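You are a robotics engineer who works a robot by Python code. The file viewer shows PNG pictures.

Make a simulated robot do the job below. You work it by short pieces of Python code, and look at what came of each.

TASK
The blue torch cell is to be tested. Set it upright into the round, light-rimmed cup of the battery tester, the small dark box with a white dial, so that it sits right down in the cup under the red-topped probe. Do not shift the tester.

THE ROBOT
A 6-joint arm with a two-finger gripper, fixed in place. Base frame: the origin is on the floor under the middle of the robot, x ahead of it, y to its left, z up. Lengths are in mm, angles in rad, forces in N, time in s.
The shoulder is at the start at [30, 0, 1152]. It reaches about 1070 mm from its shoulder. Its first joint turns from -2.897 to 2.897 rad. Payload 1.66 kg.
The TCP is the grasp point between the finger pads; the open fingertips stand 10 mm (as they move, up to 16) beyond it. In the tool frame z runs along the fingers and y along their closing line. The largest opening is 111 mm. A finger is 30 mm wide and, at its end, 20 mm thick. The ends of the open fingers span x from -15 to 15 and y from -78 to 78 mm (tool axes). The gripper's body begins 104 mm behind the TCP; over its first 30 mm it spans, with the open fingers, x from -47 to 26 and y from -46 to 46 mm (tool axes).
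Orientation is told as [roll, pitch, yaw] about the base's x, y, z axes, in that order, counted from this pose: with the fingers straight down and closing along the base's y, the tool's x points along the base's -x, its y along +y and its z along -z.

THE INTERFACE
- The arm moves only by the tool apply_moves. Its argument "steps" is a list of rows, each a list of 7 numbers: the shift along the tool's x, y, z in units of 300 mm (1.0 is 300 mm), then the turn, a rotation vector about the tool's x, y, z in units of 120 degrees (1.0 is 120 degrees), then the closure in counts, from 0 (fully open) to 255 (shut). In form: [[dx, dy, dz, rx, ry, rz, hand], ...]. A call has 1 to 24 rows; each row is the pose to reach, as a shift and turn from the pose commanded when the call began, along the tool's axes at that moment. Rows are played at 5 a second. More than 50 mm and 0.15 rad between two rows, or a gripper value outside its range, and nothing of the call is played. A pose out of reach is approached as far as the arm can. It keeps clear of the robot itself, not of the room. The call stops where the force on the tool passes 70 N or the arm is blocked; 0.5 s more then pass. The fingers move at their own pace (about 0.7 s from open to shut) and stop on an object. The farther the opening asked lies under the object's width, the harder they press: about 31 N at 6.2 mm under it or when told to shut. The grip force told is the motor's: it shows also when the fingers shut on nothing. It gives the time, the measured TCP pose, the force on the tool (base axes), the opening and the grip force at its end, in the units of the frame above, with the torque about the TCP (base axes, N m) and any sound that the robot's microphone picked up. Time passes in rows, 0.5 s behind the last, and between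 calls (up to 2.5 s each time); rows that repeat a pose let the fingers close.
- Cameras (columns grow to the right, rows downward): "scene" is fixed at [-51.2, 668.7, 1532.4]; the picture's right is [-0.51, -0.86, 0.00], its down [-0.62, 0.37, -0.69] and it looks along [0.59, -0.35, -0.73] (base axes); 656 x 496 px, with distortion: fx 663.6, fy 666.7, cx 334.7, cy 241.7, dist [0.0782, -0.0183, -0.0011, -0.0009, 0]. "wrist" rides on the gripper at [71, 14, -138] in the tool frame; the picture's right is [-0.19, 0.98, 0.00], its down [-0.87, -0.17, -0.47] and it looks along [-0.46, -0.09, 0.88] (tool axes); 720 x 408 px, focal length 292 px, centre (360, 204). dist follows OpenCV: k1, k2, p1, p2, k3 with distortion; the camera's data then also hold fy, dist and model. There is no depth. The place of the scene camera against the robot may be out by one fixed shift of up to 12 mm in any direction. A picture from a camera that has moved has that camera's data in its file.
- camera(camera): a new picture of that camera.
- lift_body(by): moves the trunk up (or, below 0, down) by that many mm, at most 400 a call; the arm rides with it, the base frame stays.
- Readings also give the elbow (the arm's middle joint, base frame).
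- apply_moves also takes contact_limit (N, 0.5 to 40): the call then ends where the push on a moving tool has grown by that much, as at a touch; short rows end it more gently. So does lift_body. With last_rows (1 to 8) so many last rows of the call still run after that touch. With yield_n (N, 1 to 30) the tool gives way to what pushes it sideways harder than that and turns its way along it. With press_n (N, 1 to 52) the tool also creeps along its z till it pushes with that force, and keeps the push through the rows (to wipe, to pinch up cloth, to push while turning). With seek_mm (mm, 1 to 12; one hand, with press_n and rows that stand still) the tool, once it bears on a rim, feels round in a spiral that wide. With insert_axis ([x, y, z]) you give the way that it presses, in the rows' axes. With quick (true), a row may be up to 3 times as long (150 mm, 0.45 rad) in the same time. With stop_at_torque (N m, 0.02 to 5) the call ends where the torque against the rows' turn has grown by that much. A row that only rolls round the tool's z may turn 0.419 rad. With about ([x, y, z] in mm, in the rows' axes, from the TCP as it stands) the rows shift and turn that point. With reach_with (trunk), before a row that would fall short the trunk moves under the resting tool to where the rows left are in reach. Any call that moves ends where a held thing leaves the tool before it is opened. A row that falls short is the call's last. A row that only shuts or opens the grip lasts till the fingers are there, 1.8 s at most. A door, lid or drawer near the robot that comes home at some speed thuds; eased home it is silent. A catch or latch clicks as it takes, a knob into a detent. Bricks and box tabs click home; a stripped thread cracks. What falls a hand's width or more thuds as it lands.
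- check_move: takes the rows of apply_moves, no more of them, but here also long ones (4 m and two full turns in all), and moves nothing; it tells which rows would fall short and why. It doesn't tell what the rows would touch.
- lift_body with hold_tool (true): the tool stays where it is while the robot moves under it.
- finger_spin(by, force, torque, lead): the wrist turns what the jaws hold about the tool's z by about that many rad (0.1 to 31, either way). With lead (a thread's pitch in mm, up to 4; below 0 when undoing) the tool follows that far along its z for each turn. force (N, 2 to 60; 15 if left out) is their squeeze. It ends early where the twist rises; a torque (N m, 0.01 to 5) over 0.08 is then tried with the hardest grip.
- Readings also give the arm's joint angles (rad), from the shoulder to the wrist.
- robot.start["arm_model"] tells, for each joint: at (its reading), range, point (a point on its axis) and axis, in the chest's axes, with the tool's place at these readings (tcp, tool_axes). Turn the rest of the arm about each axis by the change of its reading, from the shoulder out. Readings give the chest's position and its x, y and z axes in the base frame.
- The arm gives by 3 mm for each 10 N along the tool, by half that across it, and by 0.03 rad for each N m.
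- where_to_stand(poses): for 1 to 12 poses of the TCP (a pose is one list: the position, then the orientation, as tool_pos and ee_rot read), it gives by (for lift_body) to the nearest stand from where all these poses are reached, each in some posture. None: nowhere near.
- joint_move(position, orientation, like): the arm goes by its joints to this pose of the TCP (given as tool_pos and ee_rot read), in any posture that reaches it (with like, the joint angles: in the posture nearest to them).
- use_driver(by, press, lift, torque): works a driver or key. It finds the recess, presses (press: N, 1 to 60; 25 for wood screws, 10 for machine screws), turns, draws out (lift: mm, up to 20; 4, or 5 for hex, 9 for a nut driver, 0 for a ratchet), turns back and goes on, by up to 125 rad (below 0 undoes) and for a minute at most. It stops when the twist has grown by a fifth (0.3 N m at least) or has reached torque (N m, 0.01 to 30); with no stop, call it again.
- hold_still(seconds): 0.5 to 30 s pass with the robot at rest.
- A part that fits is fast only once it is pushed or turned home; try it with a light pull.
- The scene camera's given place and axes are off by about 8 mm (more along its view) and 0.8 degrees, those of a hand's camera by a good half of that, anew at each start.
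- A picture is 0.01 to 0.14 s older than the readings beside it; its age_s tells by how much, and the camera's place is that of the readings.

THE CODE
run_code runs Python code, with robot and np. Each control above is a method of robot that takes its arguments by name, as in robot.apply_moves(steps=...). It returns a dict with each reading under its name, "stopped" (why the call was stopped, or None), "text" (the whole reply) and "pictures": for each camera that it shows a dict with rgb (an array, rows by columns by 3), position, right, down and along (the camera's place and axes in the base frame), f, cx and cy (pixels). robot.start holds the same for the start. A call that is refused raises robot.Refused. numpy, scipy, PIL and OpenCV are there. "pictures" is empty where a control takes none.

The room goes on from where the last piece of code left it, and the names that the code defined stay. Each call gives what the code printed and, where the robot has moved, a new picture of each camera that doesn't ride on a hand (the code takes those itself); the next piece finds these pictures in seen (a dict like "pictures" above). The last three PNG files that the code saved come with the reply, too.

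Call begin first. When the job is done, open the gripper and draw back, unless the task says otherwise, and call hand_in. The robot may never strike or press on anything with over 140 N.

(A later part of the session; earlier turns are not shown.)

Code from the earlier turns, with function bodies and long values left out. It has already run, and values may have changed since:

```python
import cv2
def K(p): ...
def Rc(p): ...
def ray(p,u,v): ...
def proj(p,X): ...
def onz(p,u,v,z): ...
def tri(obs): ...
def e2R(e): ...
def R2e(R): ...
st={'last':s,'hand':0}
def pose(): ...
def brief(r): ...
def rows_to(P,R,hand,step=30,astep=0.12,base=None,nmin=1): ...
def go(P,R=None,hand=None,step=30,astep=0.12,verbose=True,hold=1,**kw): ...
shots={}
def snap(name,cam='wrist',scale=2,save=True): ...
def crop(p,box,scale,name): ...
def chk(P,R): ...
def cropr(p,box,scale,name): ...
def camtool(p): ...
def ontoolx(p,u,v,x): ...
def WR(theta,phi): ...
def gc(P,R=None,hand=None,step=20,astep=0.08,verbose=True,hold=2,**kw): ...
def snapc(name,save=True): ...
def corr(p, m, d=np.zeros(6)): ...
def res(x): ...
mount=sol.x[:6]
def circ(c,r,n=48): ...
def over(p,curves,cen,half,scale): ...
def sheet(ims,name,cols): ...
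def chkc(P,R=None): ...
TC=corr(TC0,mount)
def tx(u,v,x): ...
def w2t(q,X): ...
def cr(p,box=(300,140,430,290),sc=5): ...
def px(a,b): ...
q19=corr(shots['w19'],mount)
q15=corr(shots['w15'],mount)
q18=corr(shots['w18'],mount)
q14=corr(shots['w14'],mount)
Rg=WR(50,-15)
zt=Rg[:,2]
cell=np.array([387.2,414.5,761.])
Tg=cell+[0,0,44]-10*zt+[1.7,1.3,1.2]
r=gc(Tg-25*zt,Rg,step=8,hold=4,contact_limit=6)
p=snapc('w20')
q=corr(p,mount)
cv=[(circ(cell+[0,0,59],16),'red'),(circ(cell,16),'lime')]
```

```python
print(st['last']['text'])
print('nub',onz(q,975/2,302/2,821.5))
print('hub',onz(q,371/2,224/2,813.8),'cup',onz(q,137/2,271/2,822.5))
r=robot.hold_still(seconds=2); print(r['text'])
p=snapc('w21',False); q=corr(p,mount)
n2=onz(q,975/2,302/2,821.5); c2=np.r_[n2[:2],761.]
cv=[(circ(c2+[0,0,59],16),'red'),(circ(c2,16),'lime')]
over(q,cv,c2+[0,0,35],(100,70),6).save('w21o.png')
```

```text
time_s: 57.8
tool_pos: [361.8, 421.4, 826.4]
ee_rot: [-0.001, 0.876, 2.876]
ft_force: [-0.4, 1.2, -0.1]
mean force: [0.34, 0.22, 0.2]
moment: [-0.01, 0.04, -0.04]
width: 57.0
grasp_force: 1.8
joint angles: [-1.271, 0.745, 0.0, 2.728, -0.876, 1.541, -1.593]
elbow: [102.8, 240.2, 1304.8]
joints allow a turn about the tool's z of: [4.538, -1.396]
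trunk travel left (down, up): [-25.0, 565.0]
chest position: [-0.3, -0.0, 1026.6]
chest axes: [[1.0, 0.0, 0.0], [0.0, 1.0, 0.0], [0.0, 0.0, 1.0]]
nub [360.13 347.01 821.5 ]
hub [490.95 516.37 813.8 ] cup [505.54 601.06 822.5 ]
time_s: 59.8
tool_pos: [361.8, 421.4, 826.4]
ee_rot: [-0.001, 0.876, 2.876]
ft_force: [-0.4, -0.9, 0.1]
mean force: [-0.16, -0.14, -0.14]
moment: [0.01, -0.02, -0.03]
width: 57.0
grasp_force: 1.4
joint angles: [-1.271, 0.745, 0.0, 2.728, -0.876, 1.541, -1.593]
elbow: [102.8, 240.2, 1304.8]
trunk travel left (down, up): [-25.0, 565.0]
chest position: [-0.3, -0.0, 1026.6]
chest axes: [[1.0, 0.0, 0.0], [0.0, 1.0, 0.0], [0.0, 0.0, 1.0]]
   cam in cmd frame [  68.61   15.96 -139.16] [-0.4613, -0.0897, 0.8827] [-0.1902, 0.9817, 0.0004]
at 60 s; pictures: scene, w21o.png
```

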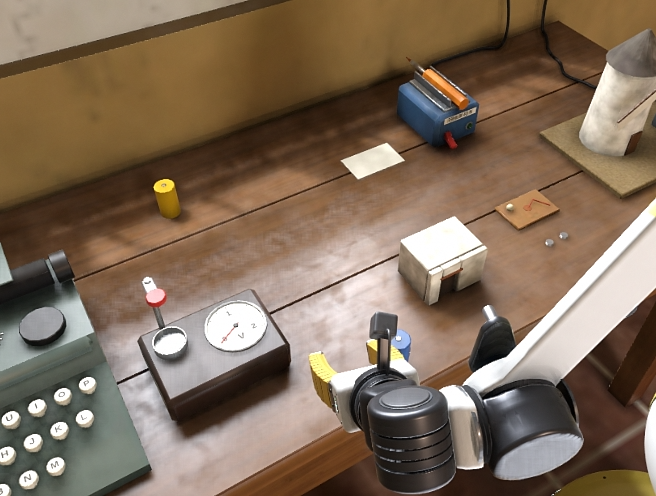

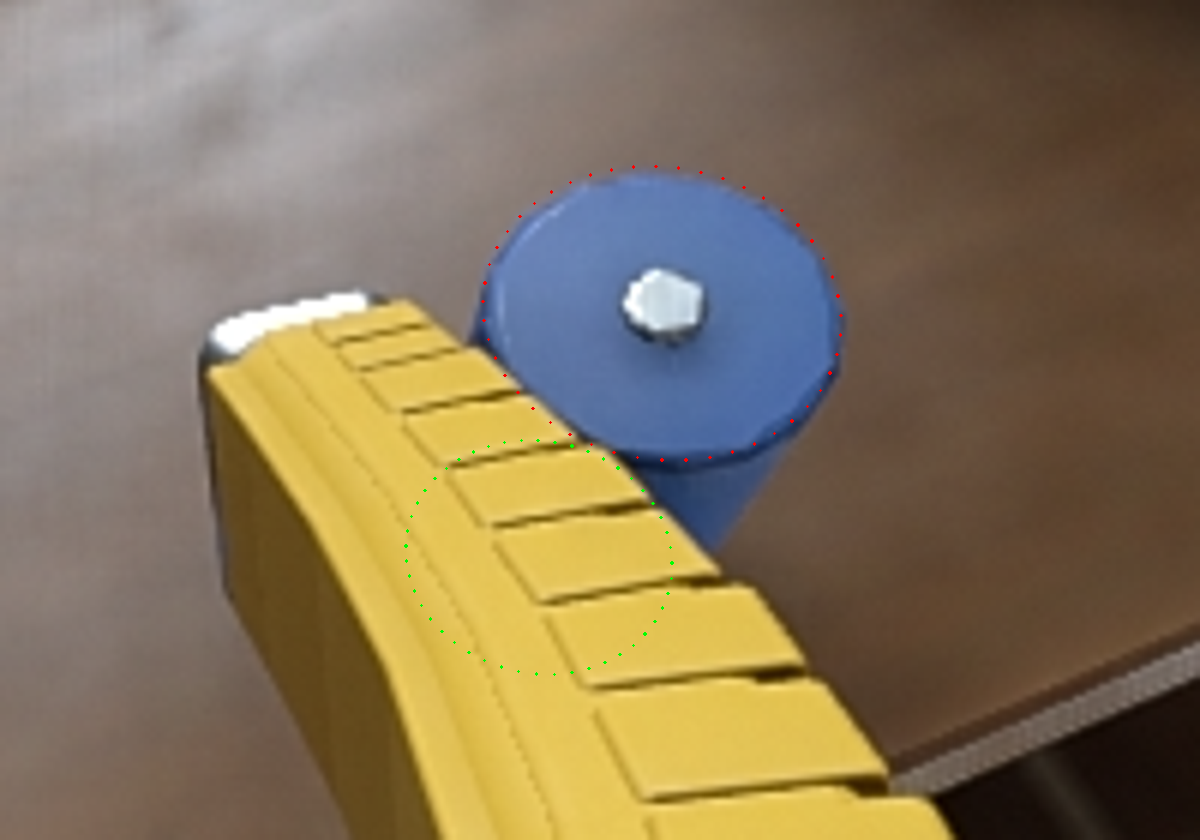

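```python
P=st['cmd'][0]
r=gc(P+[0,8,10],step=6,hold=0,contact_limit=5,verbose=False)
r=gc(P+[0,8,65],step=15,hold=1)
cell=np.array([361.5,348.3,761.])
Rg=WR(50,-28); zt=Rg[:,2]
Tg=cell+[0,0,44]-10*zt+[1.7,1.3,1.5]
r=gc(Tg-25*zt+[0,0,55],Rg,step=15,hold=4); print(r['joint angles']); p=snapc('w22')
q=corr(p,mount)
cv=[(circ(cell+[0,0,59],16),'red'),(circ(cell,16),'lime')]
over(q,cv,cell+[0,0,35],(100,70),6).save('w22o.png')
```

```text
t 62.2 pos [363.3, 429.4, 893.3] rot [-0.002, 0.874, 2.878] F [-0.8, 0.0, 0.5] M [-0.04, 0.02, -0.06] w 57.0 gf 2.0 stop None
   meas-cmd [ 0.3  -1.34 -0.4 ] [ 0.9 -1.6 -0.3]
t 64.0 pos [338.5, 360.8, 881.7] rot [-0.007, 0.876, 2.648] F [-0.6, 0.2, -0.2] M [0.01, 0.04, -0.02] w 57.0 gf 2.2 stop None
   meas-cmd [-1.03 -1.39 -2.3 ] [ 2.4 -5.1  0.5]
[-1.272, 0.567, 0.0, 2.63, -0.867, 1.714, -1.445]
   cam in cmd frame [  69.96   16.94 -139.25] [-0.4603, -0.0921, 0.8829] [-0.193, 0.9812, 0.0017]
at 64 s; pictures: scene, w22.png, w22o.png
```

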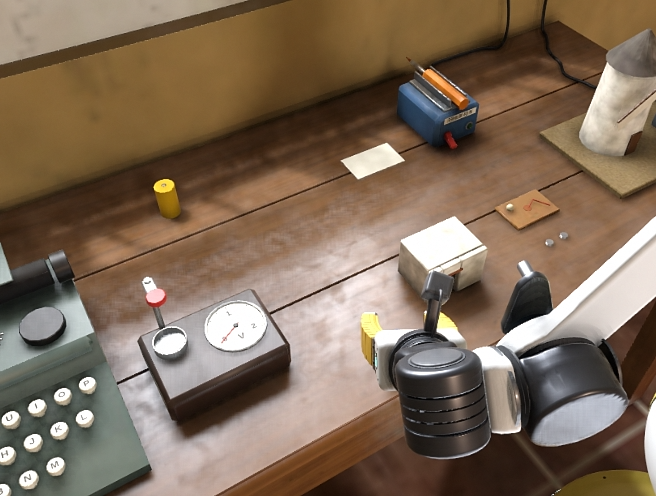

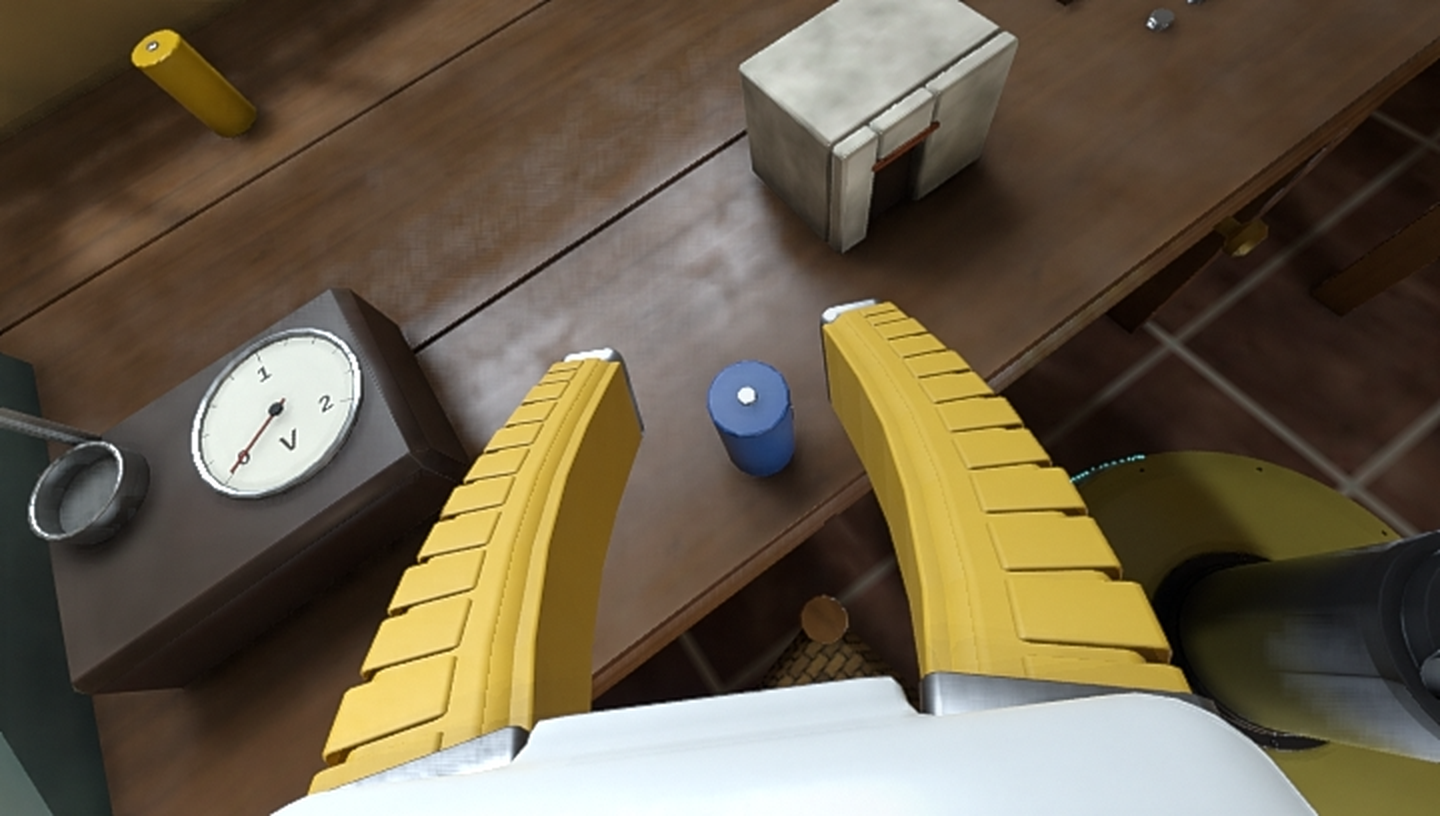

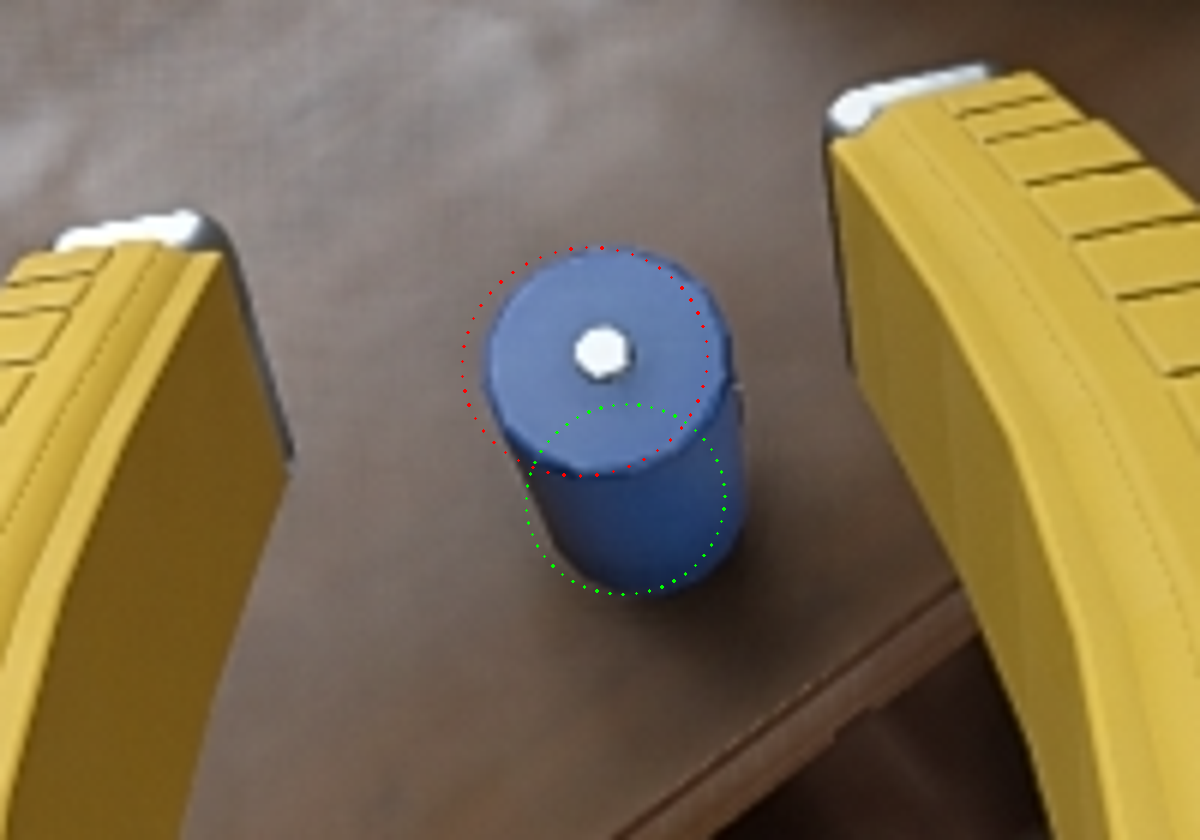

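```python
def findnub(p,guess,rad=14):
    im=p['rgb'].astype(float); u0,v0=int(guess[0]),int(guess[1])
    sub=im[v0-rad:v0+rad+1,u0-rad:u0+rad+1]
    w=sub[...,0]; thr=(np.median(w)+w.max())/2
    n,l,stt,cen=cv2.connectedComponentsWithStats((w>thr).astype(np.uint8))
    k=1+np.argmin([np.hypot(*(cen[i]-rad)) for i in range(1,n)])
    return cen[k]+[u0-rad+.5,v0-rad+.5]
uv=findnub(p,(373,197)); n3=onz(q,*uv,821.5); print(uv,n3,'hub',onz(q,276/2,409/2,813.8))
cell=np.array([360.4,346.2,761.])
Tg=cell+[0,0,44]-10*zt+[1.5,1.3,1.8]
r=gc(Tg-22*zt,Rg,step=8,hold=4,contact_limit=5); print(r['joint angles']); p=snapc('w23')
q=corr(p,mount)
uv=findnub(p,proj(q,cell+[0,0,60.5])[0]); n3=onz(q,*uv,821.5); print(uv,n3)
print('axis in tool',w2t(q,[n3,n3-[0,0,16.5]]))
```

```text
[373.23 197.58] [360.28 346.12 821.5 ] hub [492.58 516.29 813.8 ]
t 67.2 pos [337.7, 359.8, 824.6] rot [-0.007, 0.877, 2.651] F [0.4, -0.7, -0.5] M [0.0, 0.01, 0.01] w 57.0 gf 0.8 stop None
   meas-cmd [-2.56  0.79 -2.77] [ 1.9 -5.9  3.5]
[-1.271, 0.723, 0.0, 2.784, -0.867, 1.712, -1.447]
   cam in cmd frame [  68.44   16.3  -138.31] [-0.4598, -0.0951, 0.8829] [-0.1924, 0.9813, 0.0055]
[361.64 163.06] [360.12 346.   821.5 ]
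axis in tool [[13.14  0.78 20.43]
 [ 0.46  0.86 31.  ]]
at 67 s; pictures: scene, w23.png
```

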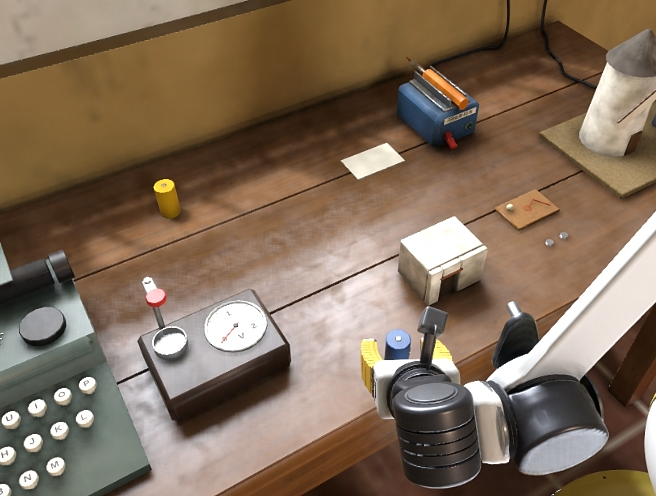

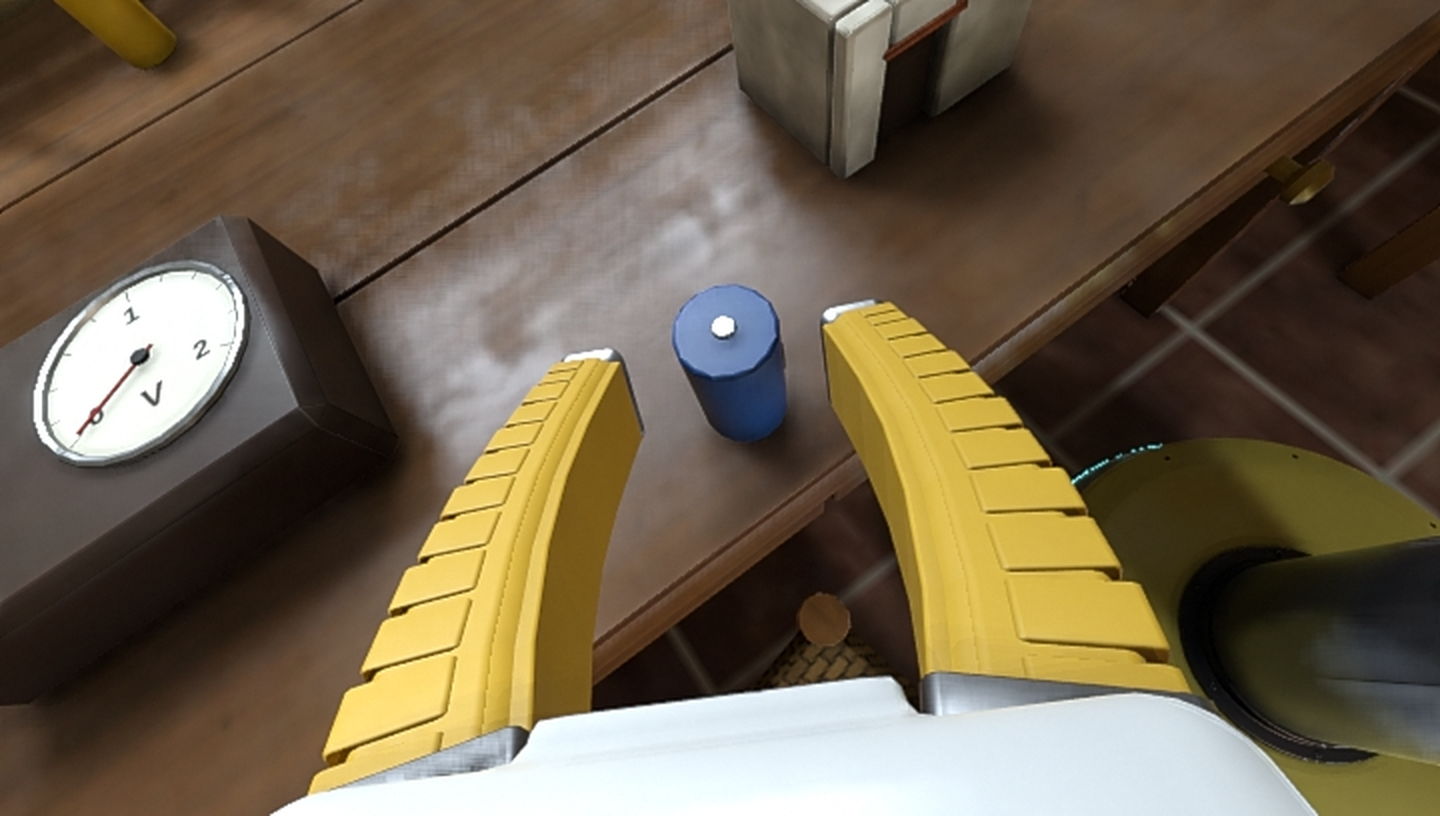

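```python
P,R=st['cmd']
r=gc(P+R@[0.5,1.0,21.5],step=6,hold=3,contact_limit=5); p=snapc('w24',False)
q=corr(p,mount); uv=findnub(p,proj(q,cell+[0,0,60.5])[0]); n3=onz(q,*uv,821.5); print(uv,n3); print('axis in tool',w2t(q,[n3,n3-[0,0,16.5]]))
if not r['stopped'] and np.linalg.norm(n3[:2]-cell[:2])<4:
    gc(st['cmd'][0],hand=165,hold=3)
    for h in (176,186):
        r=gc(st['cmd'][0],hand=h,hold=3)
    p=snapc('w25',False); print(findnub(p,uv))
    sheet([cr(shots[k],(300,130,430,260),6) for k in ['w24','w25']],'cmp',2)
```

```text
t 68.9 pos [352.8, 349.0, 810.7] rot [-0.006, 0.876, 2.647] F [0.7, 0.8, 0.2] M [0.03, -0.01, 0.01] w 57.0 gf 1.5 stop None
   meas-cmd [-1.81 -1.24 -3.23] [ 1.8 -4.8 -1.3]
   cam in cmd frame [  69.19   16.68 -139.49] [-0.4603, -0.0931, 0.8829] [-0.1922, 0.9813, 0.0033]
[359.11 179.48] [359.92 346.16 821.5 ]
axis in tool [[11.86 -1.04 -0.07]
 [-0.81 -0.99 10.5 ]]
t 70.3 pos [352.8, 349.0, 810.7] rot [-0.008, 0.877, 2.65] F [0.4, 0.1, 0.4] M [0.02, -0.02, -0.01] w 39.3 gf 1.7 stop None
   meas-cmd [-1.81 -1.24 -3.23] [ 2.5 -6.2  3.2]
t 71.7 pos [352.8, 349.0, 810.7] rot [-0.008, 0.877, 2.65] F [-0.1, -0.3, -0.5] M [-0.01, 0.03, 0.0] w 34.8 gf 1.8 stop None
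   meas-cmd [-1.81 -1.24 -3.23] [ 2.5 -6.2  3.2]
t 72.9 pos [352.8, 349.0, 810.7] rot [-0.008, 0.877, 2.65] F [-0.7, 0.1, -0.2] M [-0.02, 0.01, 0.02] w 30.8 gf 1.9 stop None
   meas-cmd [-1.81 -1.24 -3.23] [ 2.5 -6.2  3.2]
   cam in cmd frame [  69.19   16.68 -139.49] [-0.4602, -0.0931, 0.8829] [-0.1921, 0.9814, 0.0033]
[359.41 179.49]
at 73 s; pictures: scene, cmp.png
```

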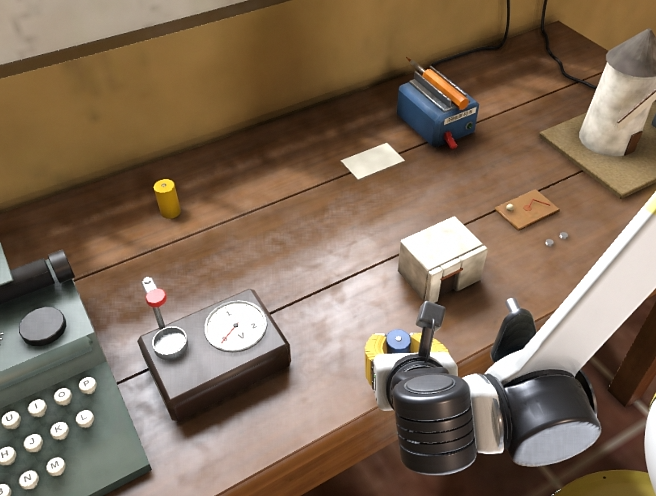

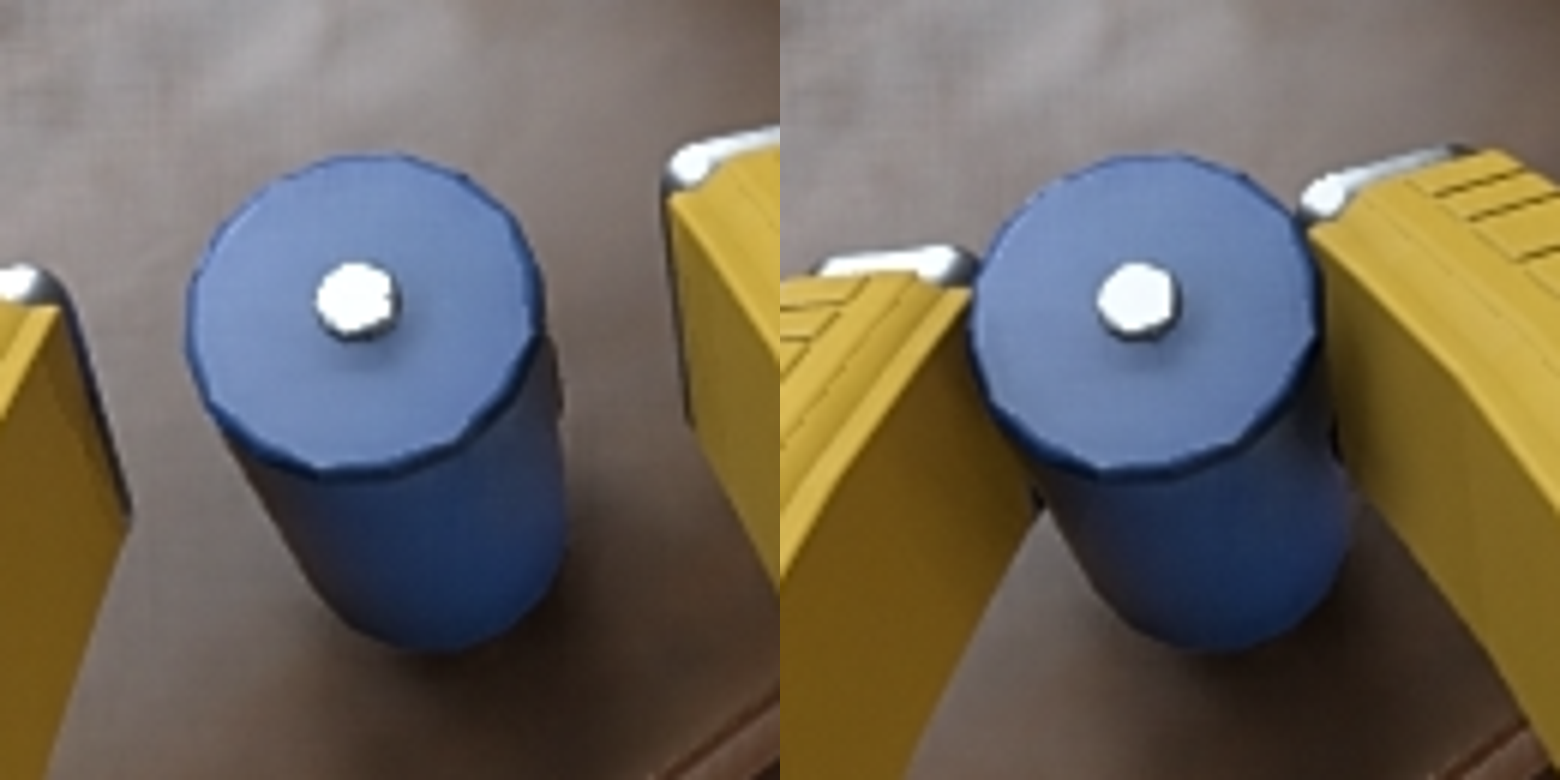

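```python
r=gc(st['cmd'][0],hand=196,hold=5)
p=snapc('w26',False); print(findnub(p,uv))
r=robot.hold_still(seconds=2); st['last']=r; brief(r)
p=snapc('w27',False); print(findnub(p,uv))
sheet([cr(shots[k],(300,130,430,260),6) for k in ['w26','w27']],'cmp',2)
```

```text
t 74.7 pos [352.8, 349.0, 810.7] rot [-0.004, 0.877, 2.652] F [-0.3, -0.6, 2.1] M [-0.03, -0.02, -0.02] w 29.8 gf 14.4 stop None
   meas-cmd [-1.81 -1.24 -3.23] [ 0.2 -5.   2.2]
   cam in cmd frame [  70.     14.92 -139.47] [-0.4589, -0.0933, 0.8836] [-0.1909, 0.9816, 0.0046]
[359.67 179.37]
t 76.7 pos [352.8, 349.1, 810.6] rot [-0.004, 0.877, 2.652] F [-0.2, 0.3, 3.3] M [-0.04, -0.01, 0.03] w 29.8 gf 13.9 stop None
   cam in cmd frame [  70.     14.92 -139.47] [-0.4589, -0.0935, 0.8836] [-0.1911, 0.9816, 0.0046]
[359.67 179.37]
at 77 s; pictures: scene, cmp.png
```

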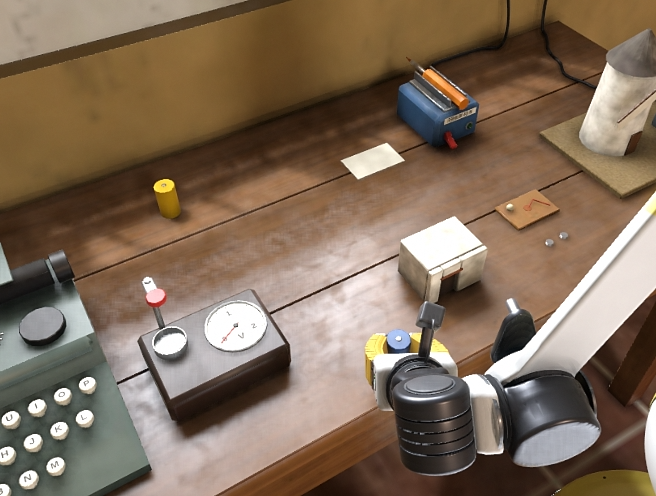

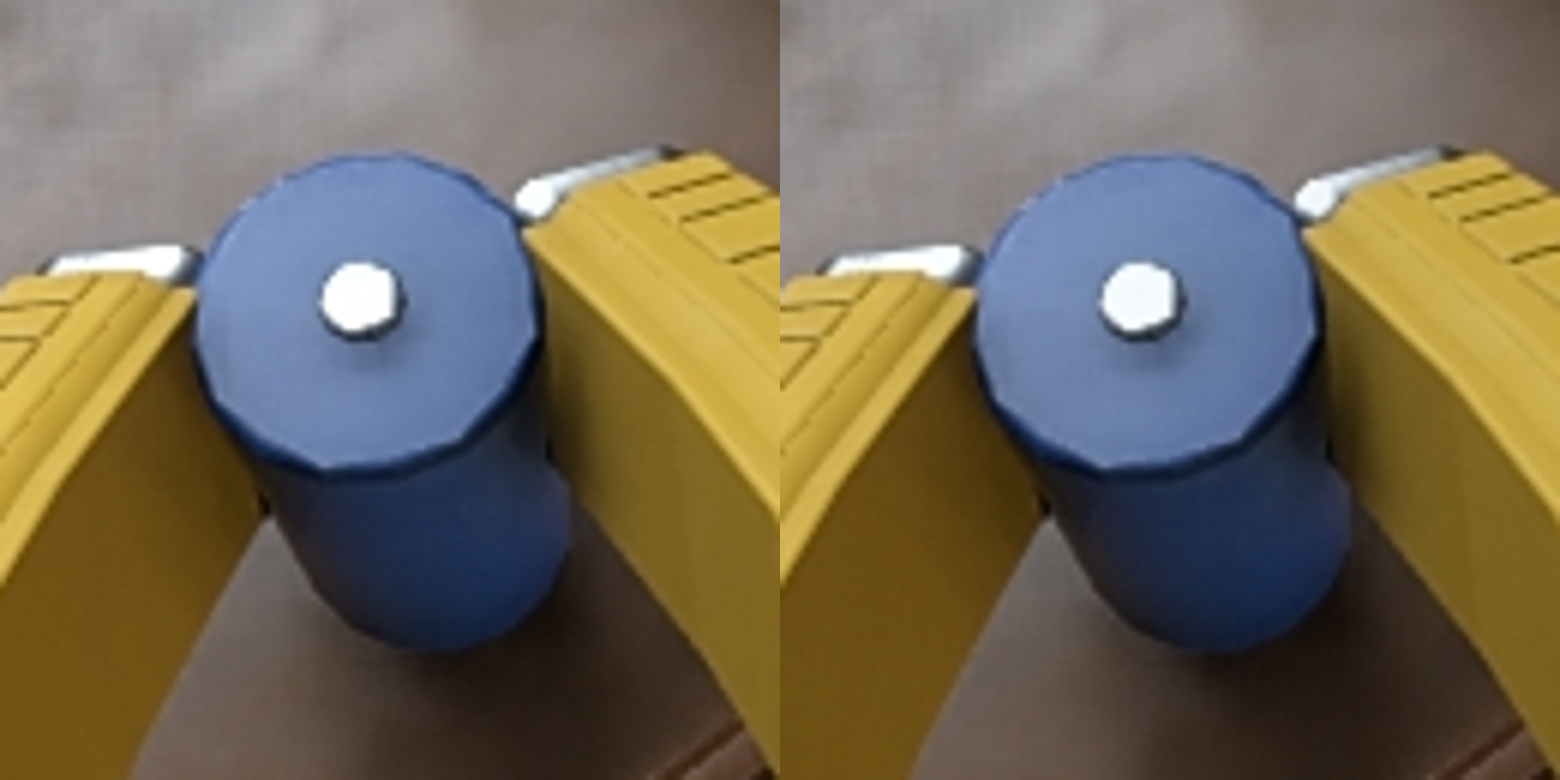

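```python
grasp_cmd=st['cmd']
P,R=st['cmd']
r=gc(P+[0,0,6],step=2,hold=4); p=snapc('w28',False); print(findnub(p,uv), r.get('mean force'))
r=gc(P+[0,0,20],step=4,hold=4); p=snapc('w29',False); print(findnub(p,uv), r.get('mean force'))
sheet([cr(shots[k],(300,130,430,260),6) for k in ['w28','w29']],'cmp',2)
```

```text
t 78.4 pos [352.0, 348.0, 816.9] rot [-0.005, 0.876, 2.65] F [0.0, 0.1, -1.3] M [-0.01, 0.0, 0.02] w 29.0 gf 12.4 stop None
   meas-cmd [-2.61 -2.24 -3.03] [ 1.3 -4.5  0.9]
   cam in cmd frame [  68.06   16.95 -138.36] [-0.4598, -0.0929, 0.8831] [-0.1929, 0.9812, 0.0028]
[360.04 179.2 ] [-0.08, -0.31, -1.29]
t 80.1 pos [353.1, 349.0, 831.9] rot [-0.005, 0.876, 2.65] F [0.3, -0.1, -1.0] M [0.01, 0.03, 0.02] w 29.0 gf 12.9 stop None
   meas-cmd [-1.51 -1.24 -2.03] [ 1.3 -4.5  0.9]
   cam in cmd frame [  69.36   15.91 -139.14] [-0.4609, -0.094, 0.8825] [-0.1918, 0.9814, 0.0043]
[360.04 179.2 ] [-0.12, -0.15, -1.5]
at 80 s; pictures: scene, cmp.png
```

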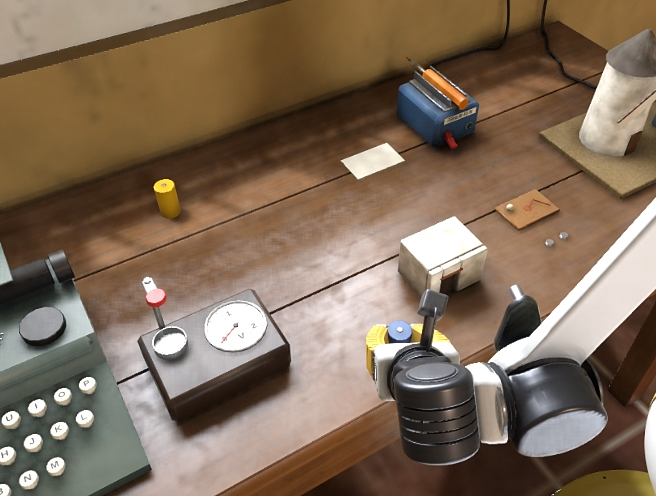

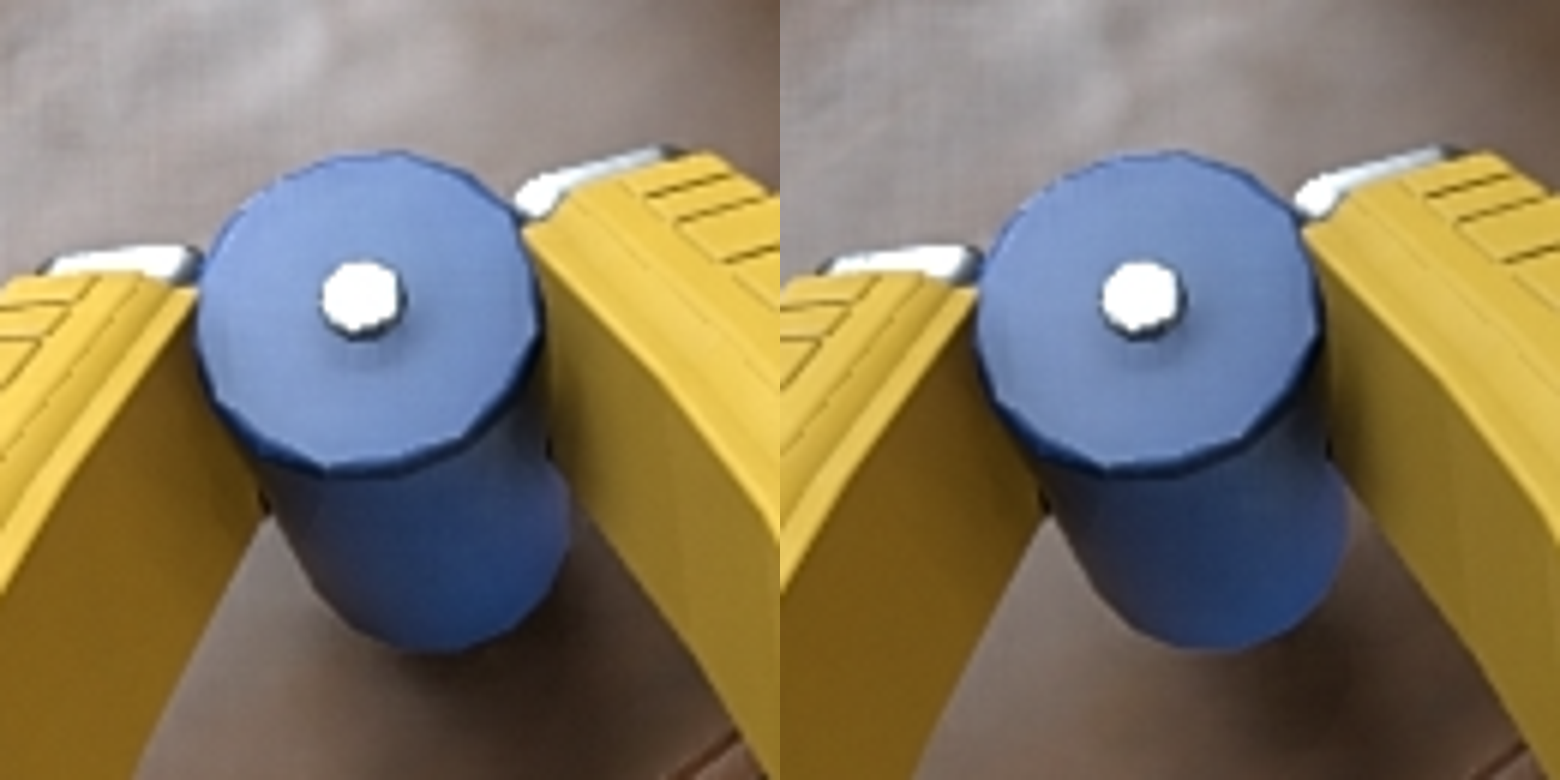

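```python
cb=np.array([360.1,346.1,761.])
off=grasp_cmd[1].T@(cb-grasp_cmd[0]); print(off)
Rp=WR(50,0)
def tcp_for(bottom,R=Rp): return np.array(bottom,float)-R@off
r=gc(tcp_for([385,365,838],Rg),Rg,step=10,hold=0,verbose=False)
r=gc(tcp_for([457,602.6,838]),Rp,step=12,hold=4); print(r['joint angles'])
p=snapc('w30'); print(findnub(p,uv))
```

```text
[-36.18   1.08  39.23]
t 87.4 pos [448.1, 603.1, 890.8] rot [-0.007, 0.878, 3.138] F [-0.2, 1.0, -1.0] M [0.03, 0.01, -0.01] w 29.0 gf 12.7 stop None
   meas-cmd [-2.11 -0.58 -0.13] [ 4.5 -5.3  1.8]
[-1.211, 0.848, 0.0, 2.281, -0.843, 1.293, -1.803]
   cam in cmd frame [  69.24   15.08 -140.22] [-0.4591, -0.0933, 0.8835] [-0.1928, 0.9812, 0.0034]
[360.54 179.17]
at 87 s; pictures: scene, w30.png
```

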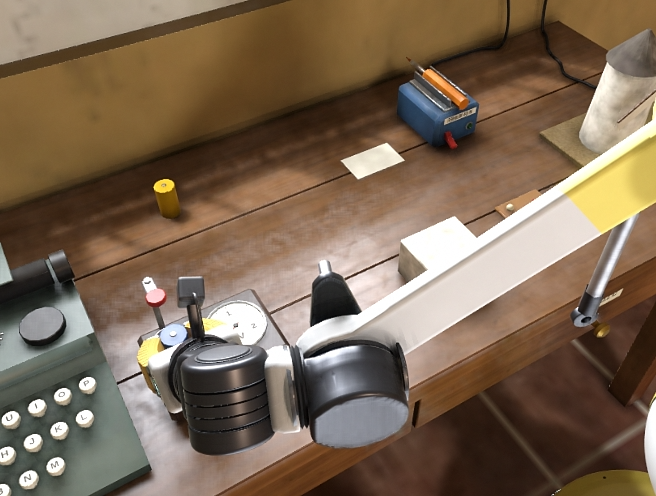

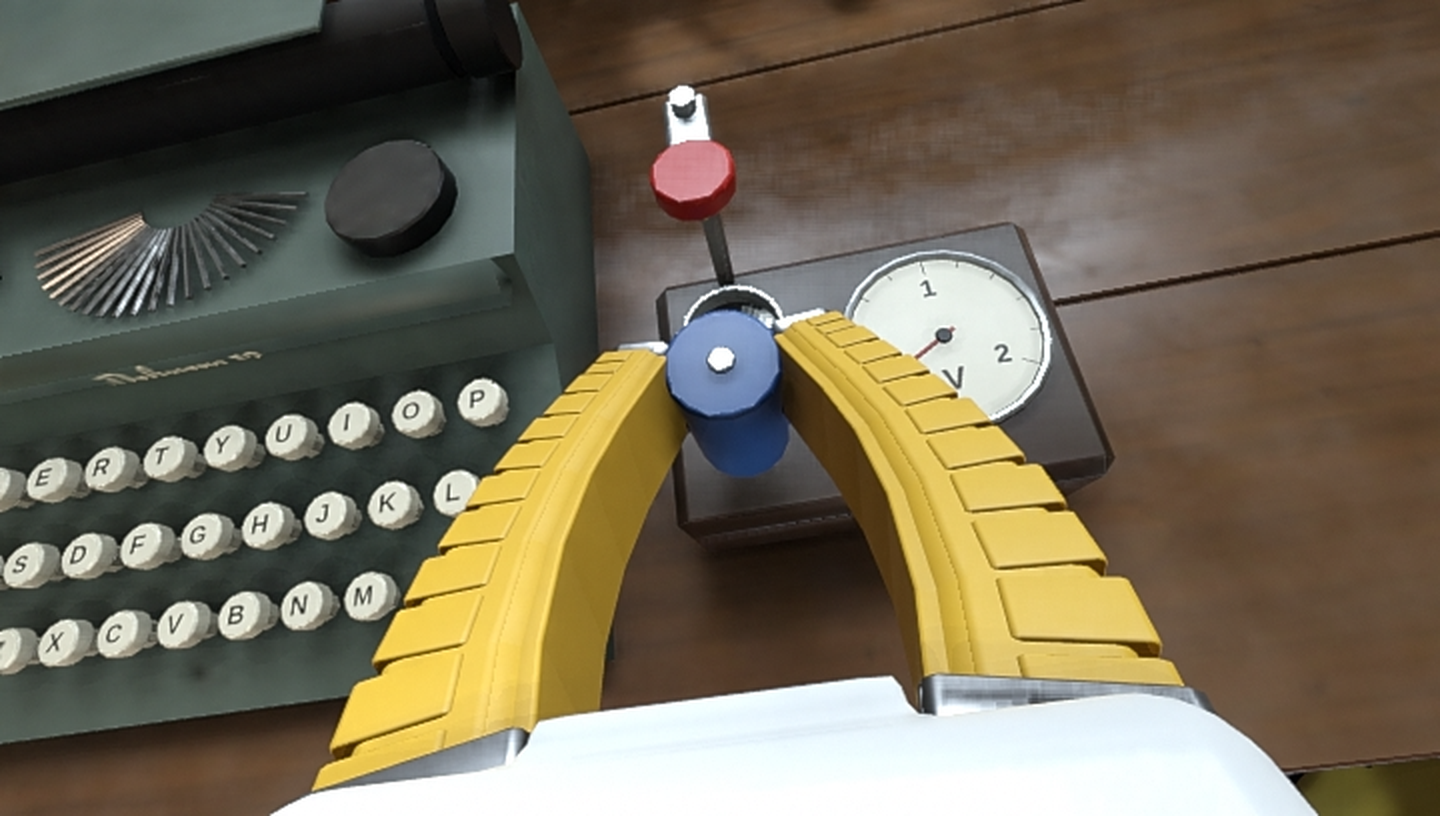

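```python
r=gc(tcp_for([462,602.6,828]),Rp,step=4,hold=4,contact_limit=3)
p=snapc('w31',False); q=corr(p,mount); print(findnub(p,uv))
# held cell in the tool frame (from grasp pictures)
q27=corr(shots['w27'],mount); n27=onz(q27,*findnub(shots['w29'],uv),821.5); print(n27)
cell_t=w2t(q27,[n27,n27-[0,0,1.8],n27-[0,0,60.5]]); print(cell_t)
def t2w(q,X): return q['position']+(np.atleast_2d(X)-TC['position'])@Rc(TC).T@Rc(q)
cw=t2w(q,cell_t); print('cell now',cw)
cup=np.array([507.7,602.6,822.3]); red=np.array([507.5,602.4,913.8]); hub=np.array([492.68,517.31,813.76])
def show(q,name,sc=6,cen=None):
    cw=t2w(q,cell_t)
    cv=[(circ(cw[1],16),'red'),(circ(cw[2],16),'lime'),(circ(cup,20.5),'magenta'),(circ(red,12),'cyan'),(circ(hub,3,12),'red')]
    over(q,cv,cw[0] if cen is None else cen,(130,90),sc).save(name+'.png')
show(q,'w31o',cen=cup+[5,-30,20])
```

```text
t 89.0 pos [453.1, 602.7, 880.4] rot [-0.007, 0.878, 3.138] F [-0.8, 0.7, -1.7] M [-0.01, 0.01, -0.05] w 29.0 gf 12.4 stop None
   meas-cmd [-2.11 -0.98 -0.53] [ 4.5 -5.3  1.8]
   cam in cmd frame [  69.95   16.18 -141.08] [-0.4592, -0.0947, 0.8833] [-0.1951, 0.9808, 0.0037]
[360.6  179.18]
[361.6  346.83 821.5 ]
[[ 11.59  -0.59   0.71]
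 [ 10.2   -0.59   1.86]
 [-34.94  -0.4   39.39]]
cell now [[461.66 602.83 889.48]
 [461.66 602.83 887.68]
 [461.61 602.99 828.98]]
at 89 s; pictures: scene, w31o.png
```

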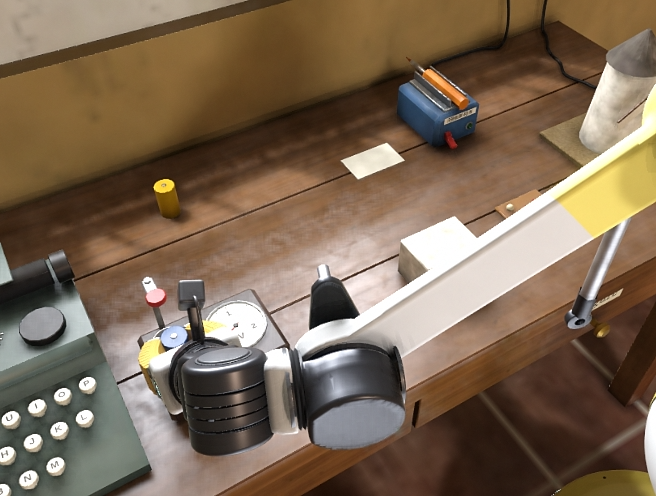

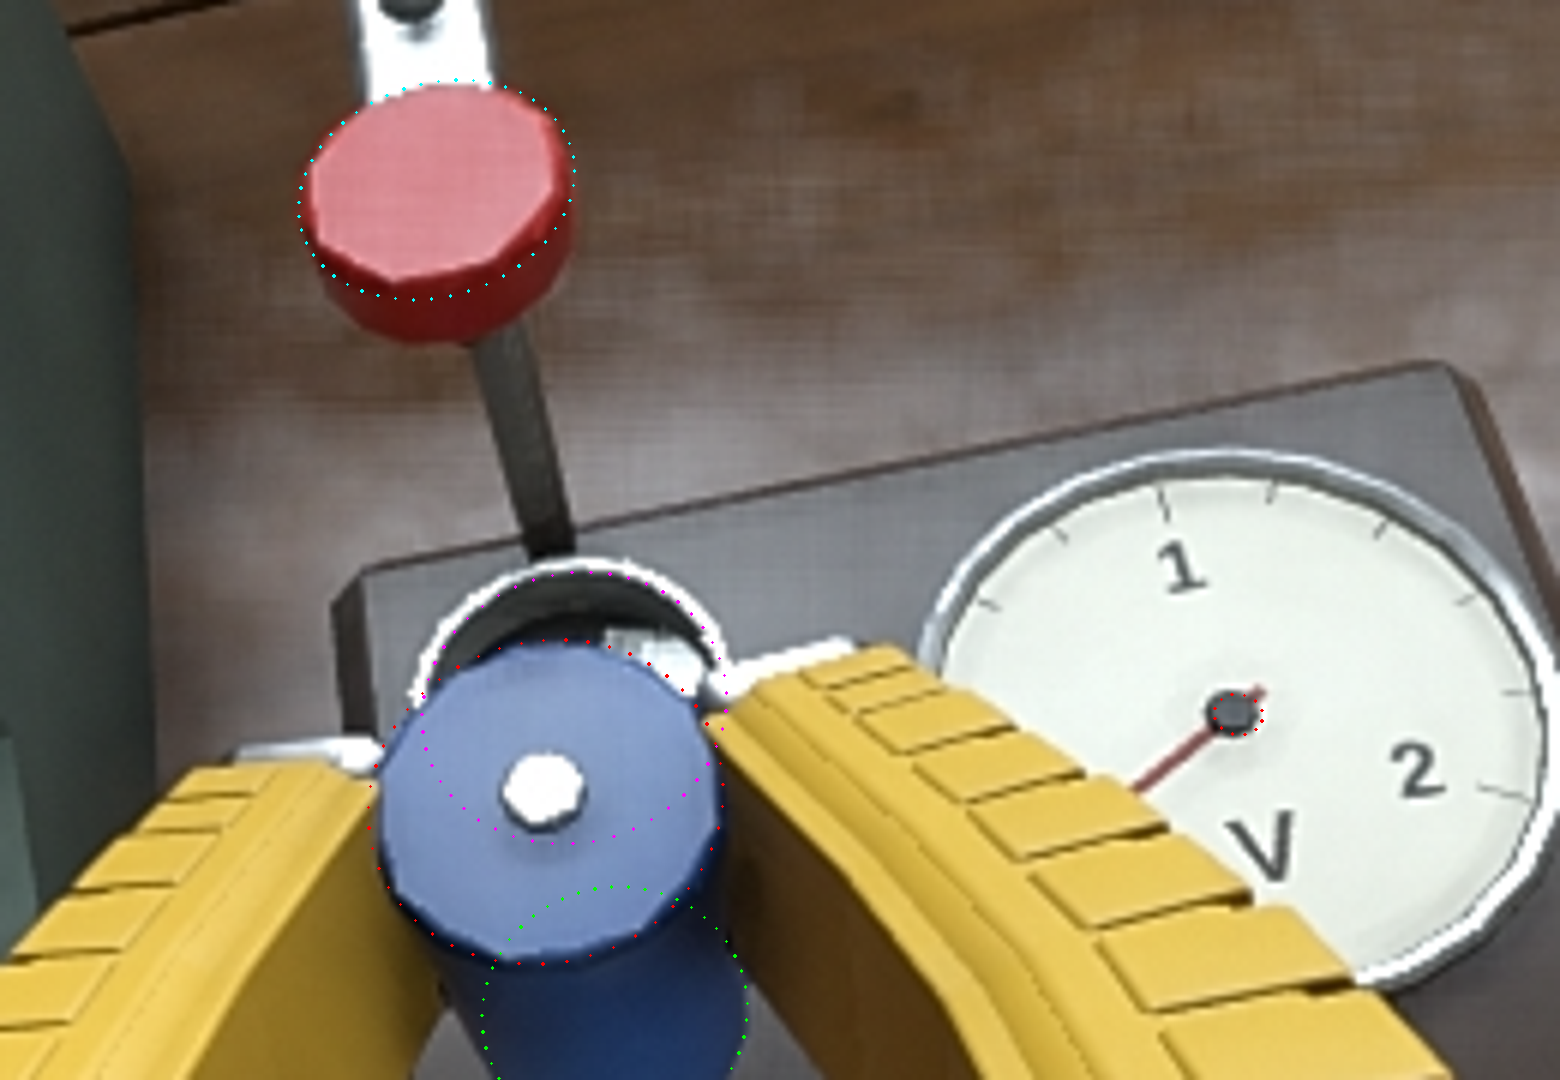

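```python
r=gc(tcp_for([485,603,827.7]),Rp,step=3,hold=3,contact_limit=2)
p=snapc('w32',False); q=corr(p,mount); print(findnub(p,uv), t2w(q,cell_t))
show(q,'w32o',cen=cup+[5,-30,20])
if not r['stopped']:
    r=gc(tcp_for([507.7,603,827.7]),Rp,step=2,hold=3,contact_limit=2)
    p=snapc('w33',False); q=corr(p,mount); print(t2w(q,cell_t), r.get('mean force'))
    show(q,'w33o',cen=cup+[10,-30,20])
    cr(p,(300,120,430,260),8).save('w33c.png')
```

```text
t 91.4 pos [477.2, 602.4, 881.7] rot [-0.007, 0.88, 3.138] F [0.2, 0.1, -1.0] M [0.04, 0.0, -0.01] w 29.0 gf 12.6 stop None
   meas-cmd [-1.01 -1.68  1.07] [ 4.5 -7.3  1.8]
   cam in cmd frame [  70.22   14.48 -140.91] [-0.46, -0.0944, 0.8829] [-0.1937, 0.9811, 0.004]
[361.01 180.42] [[484.83 604.9  889.22]
 [484.83 604.9  887.42]
 [484.74 605.01 828.72]]
t 94.6 pos [500.1, 601.8, 879.0] rot [-0.007, 0.88, 3.138] F [0.6, -1.2, -0.4] M [-0.03, -0.01, 0.01] w 29.0 gf 12.5 stop None
   meas-cmd [-0.81 -2.28 -1.63] [ 4.5 -7.3  1.8]
   cam in cmd frame [  69.13   17.18 -139.87] [-0.4593, -0.0947, 0.8832] [-0.1949, 0.9808, 0.0038]
[[507.75 602.22 887.78]
 [507.75 602.23 885.98]
 [507.7  602.38 827.28]] [0.03, -0.06, -0.86]
at 95 s; pictures: scene, w32o.png, w33o.png, w33c.png
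```

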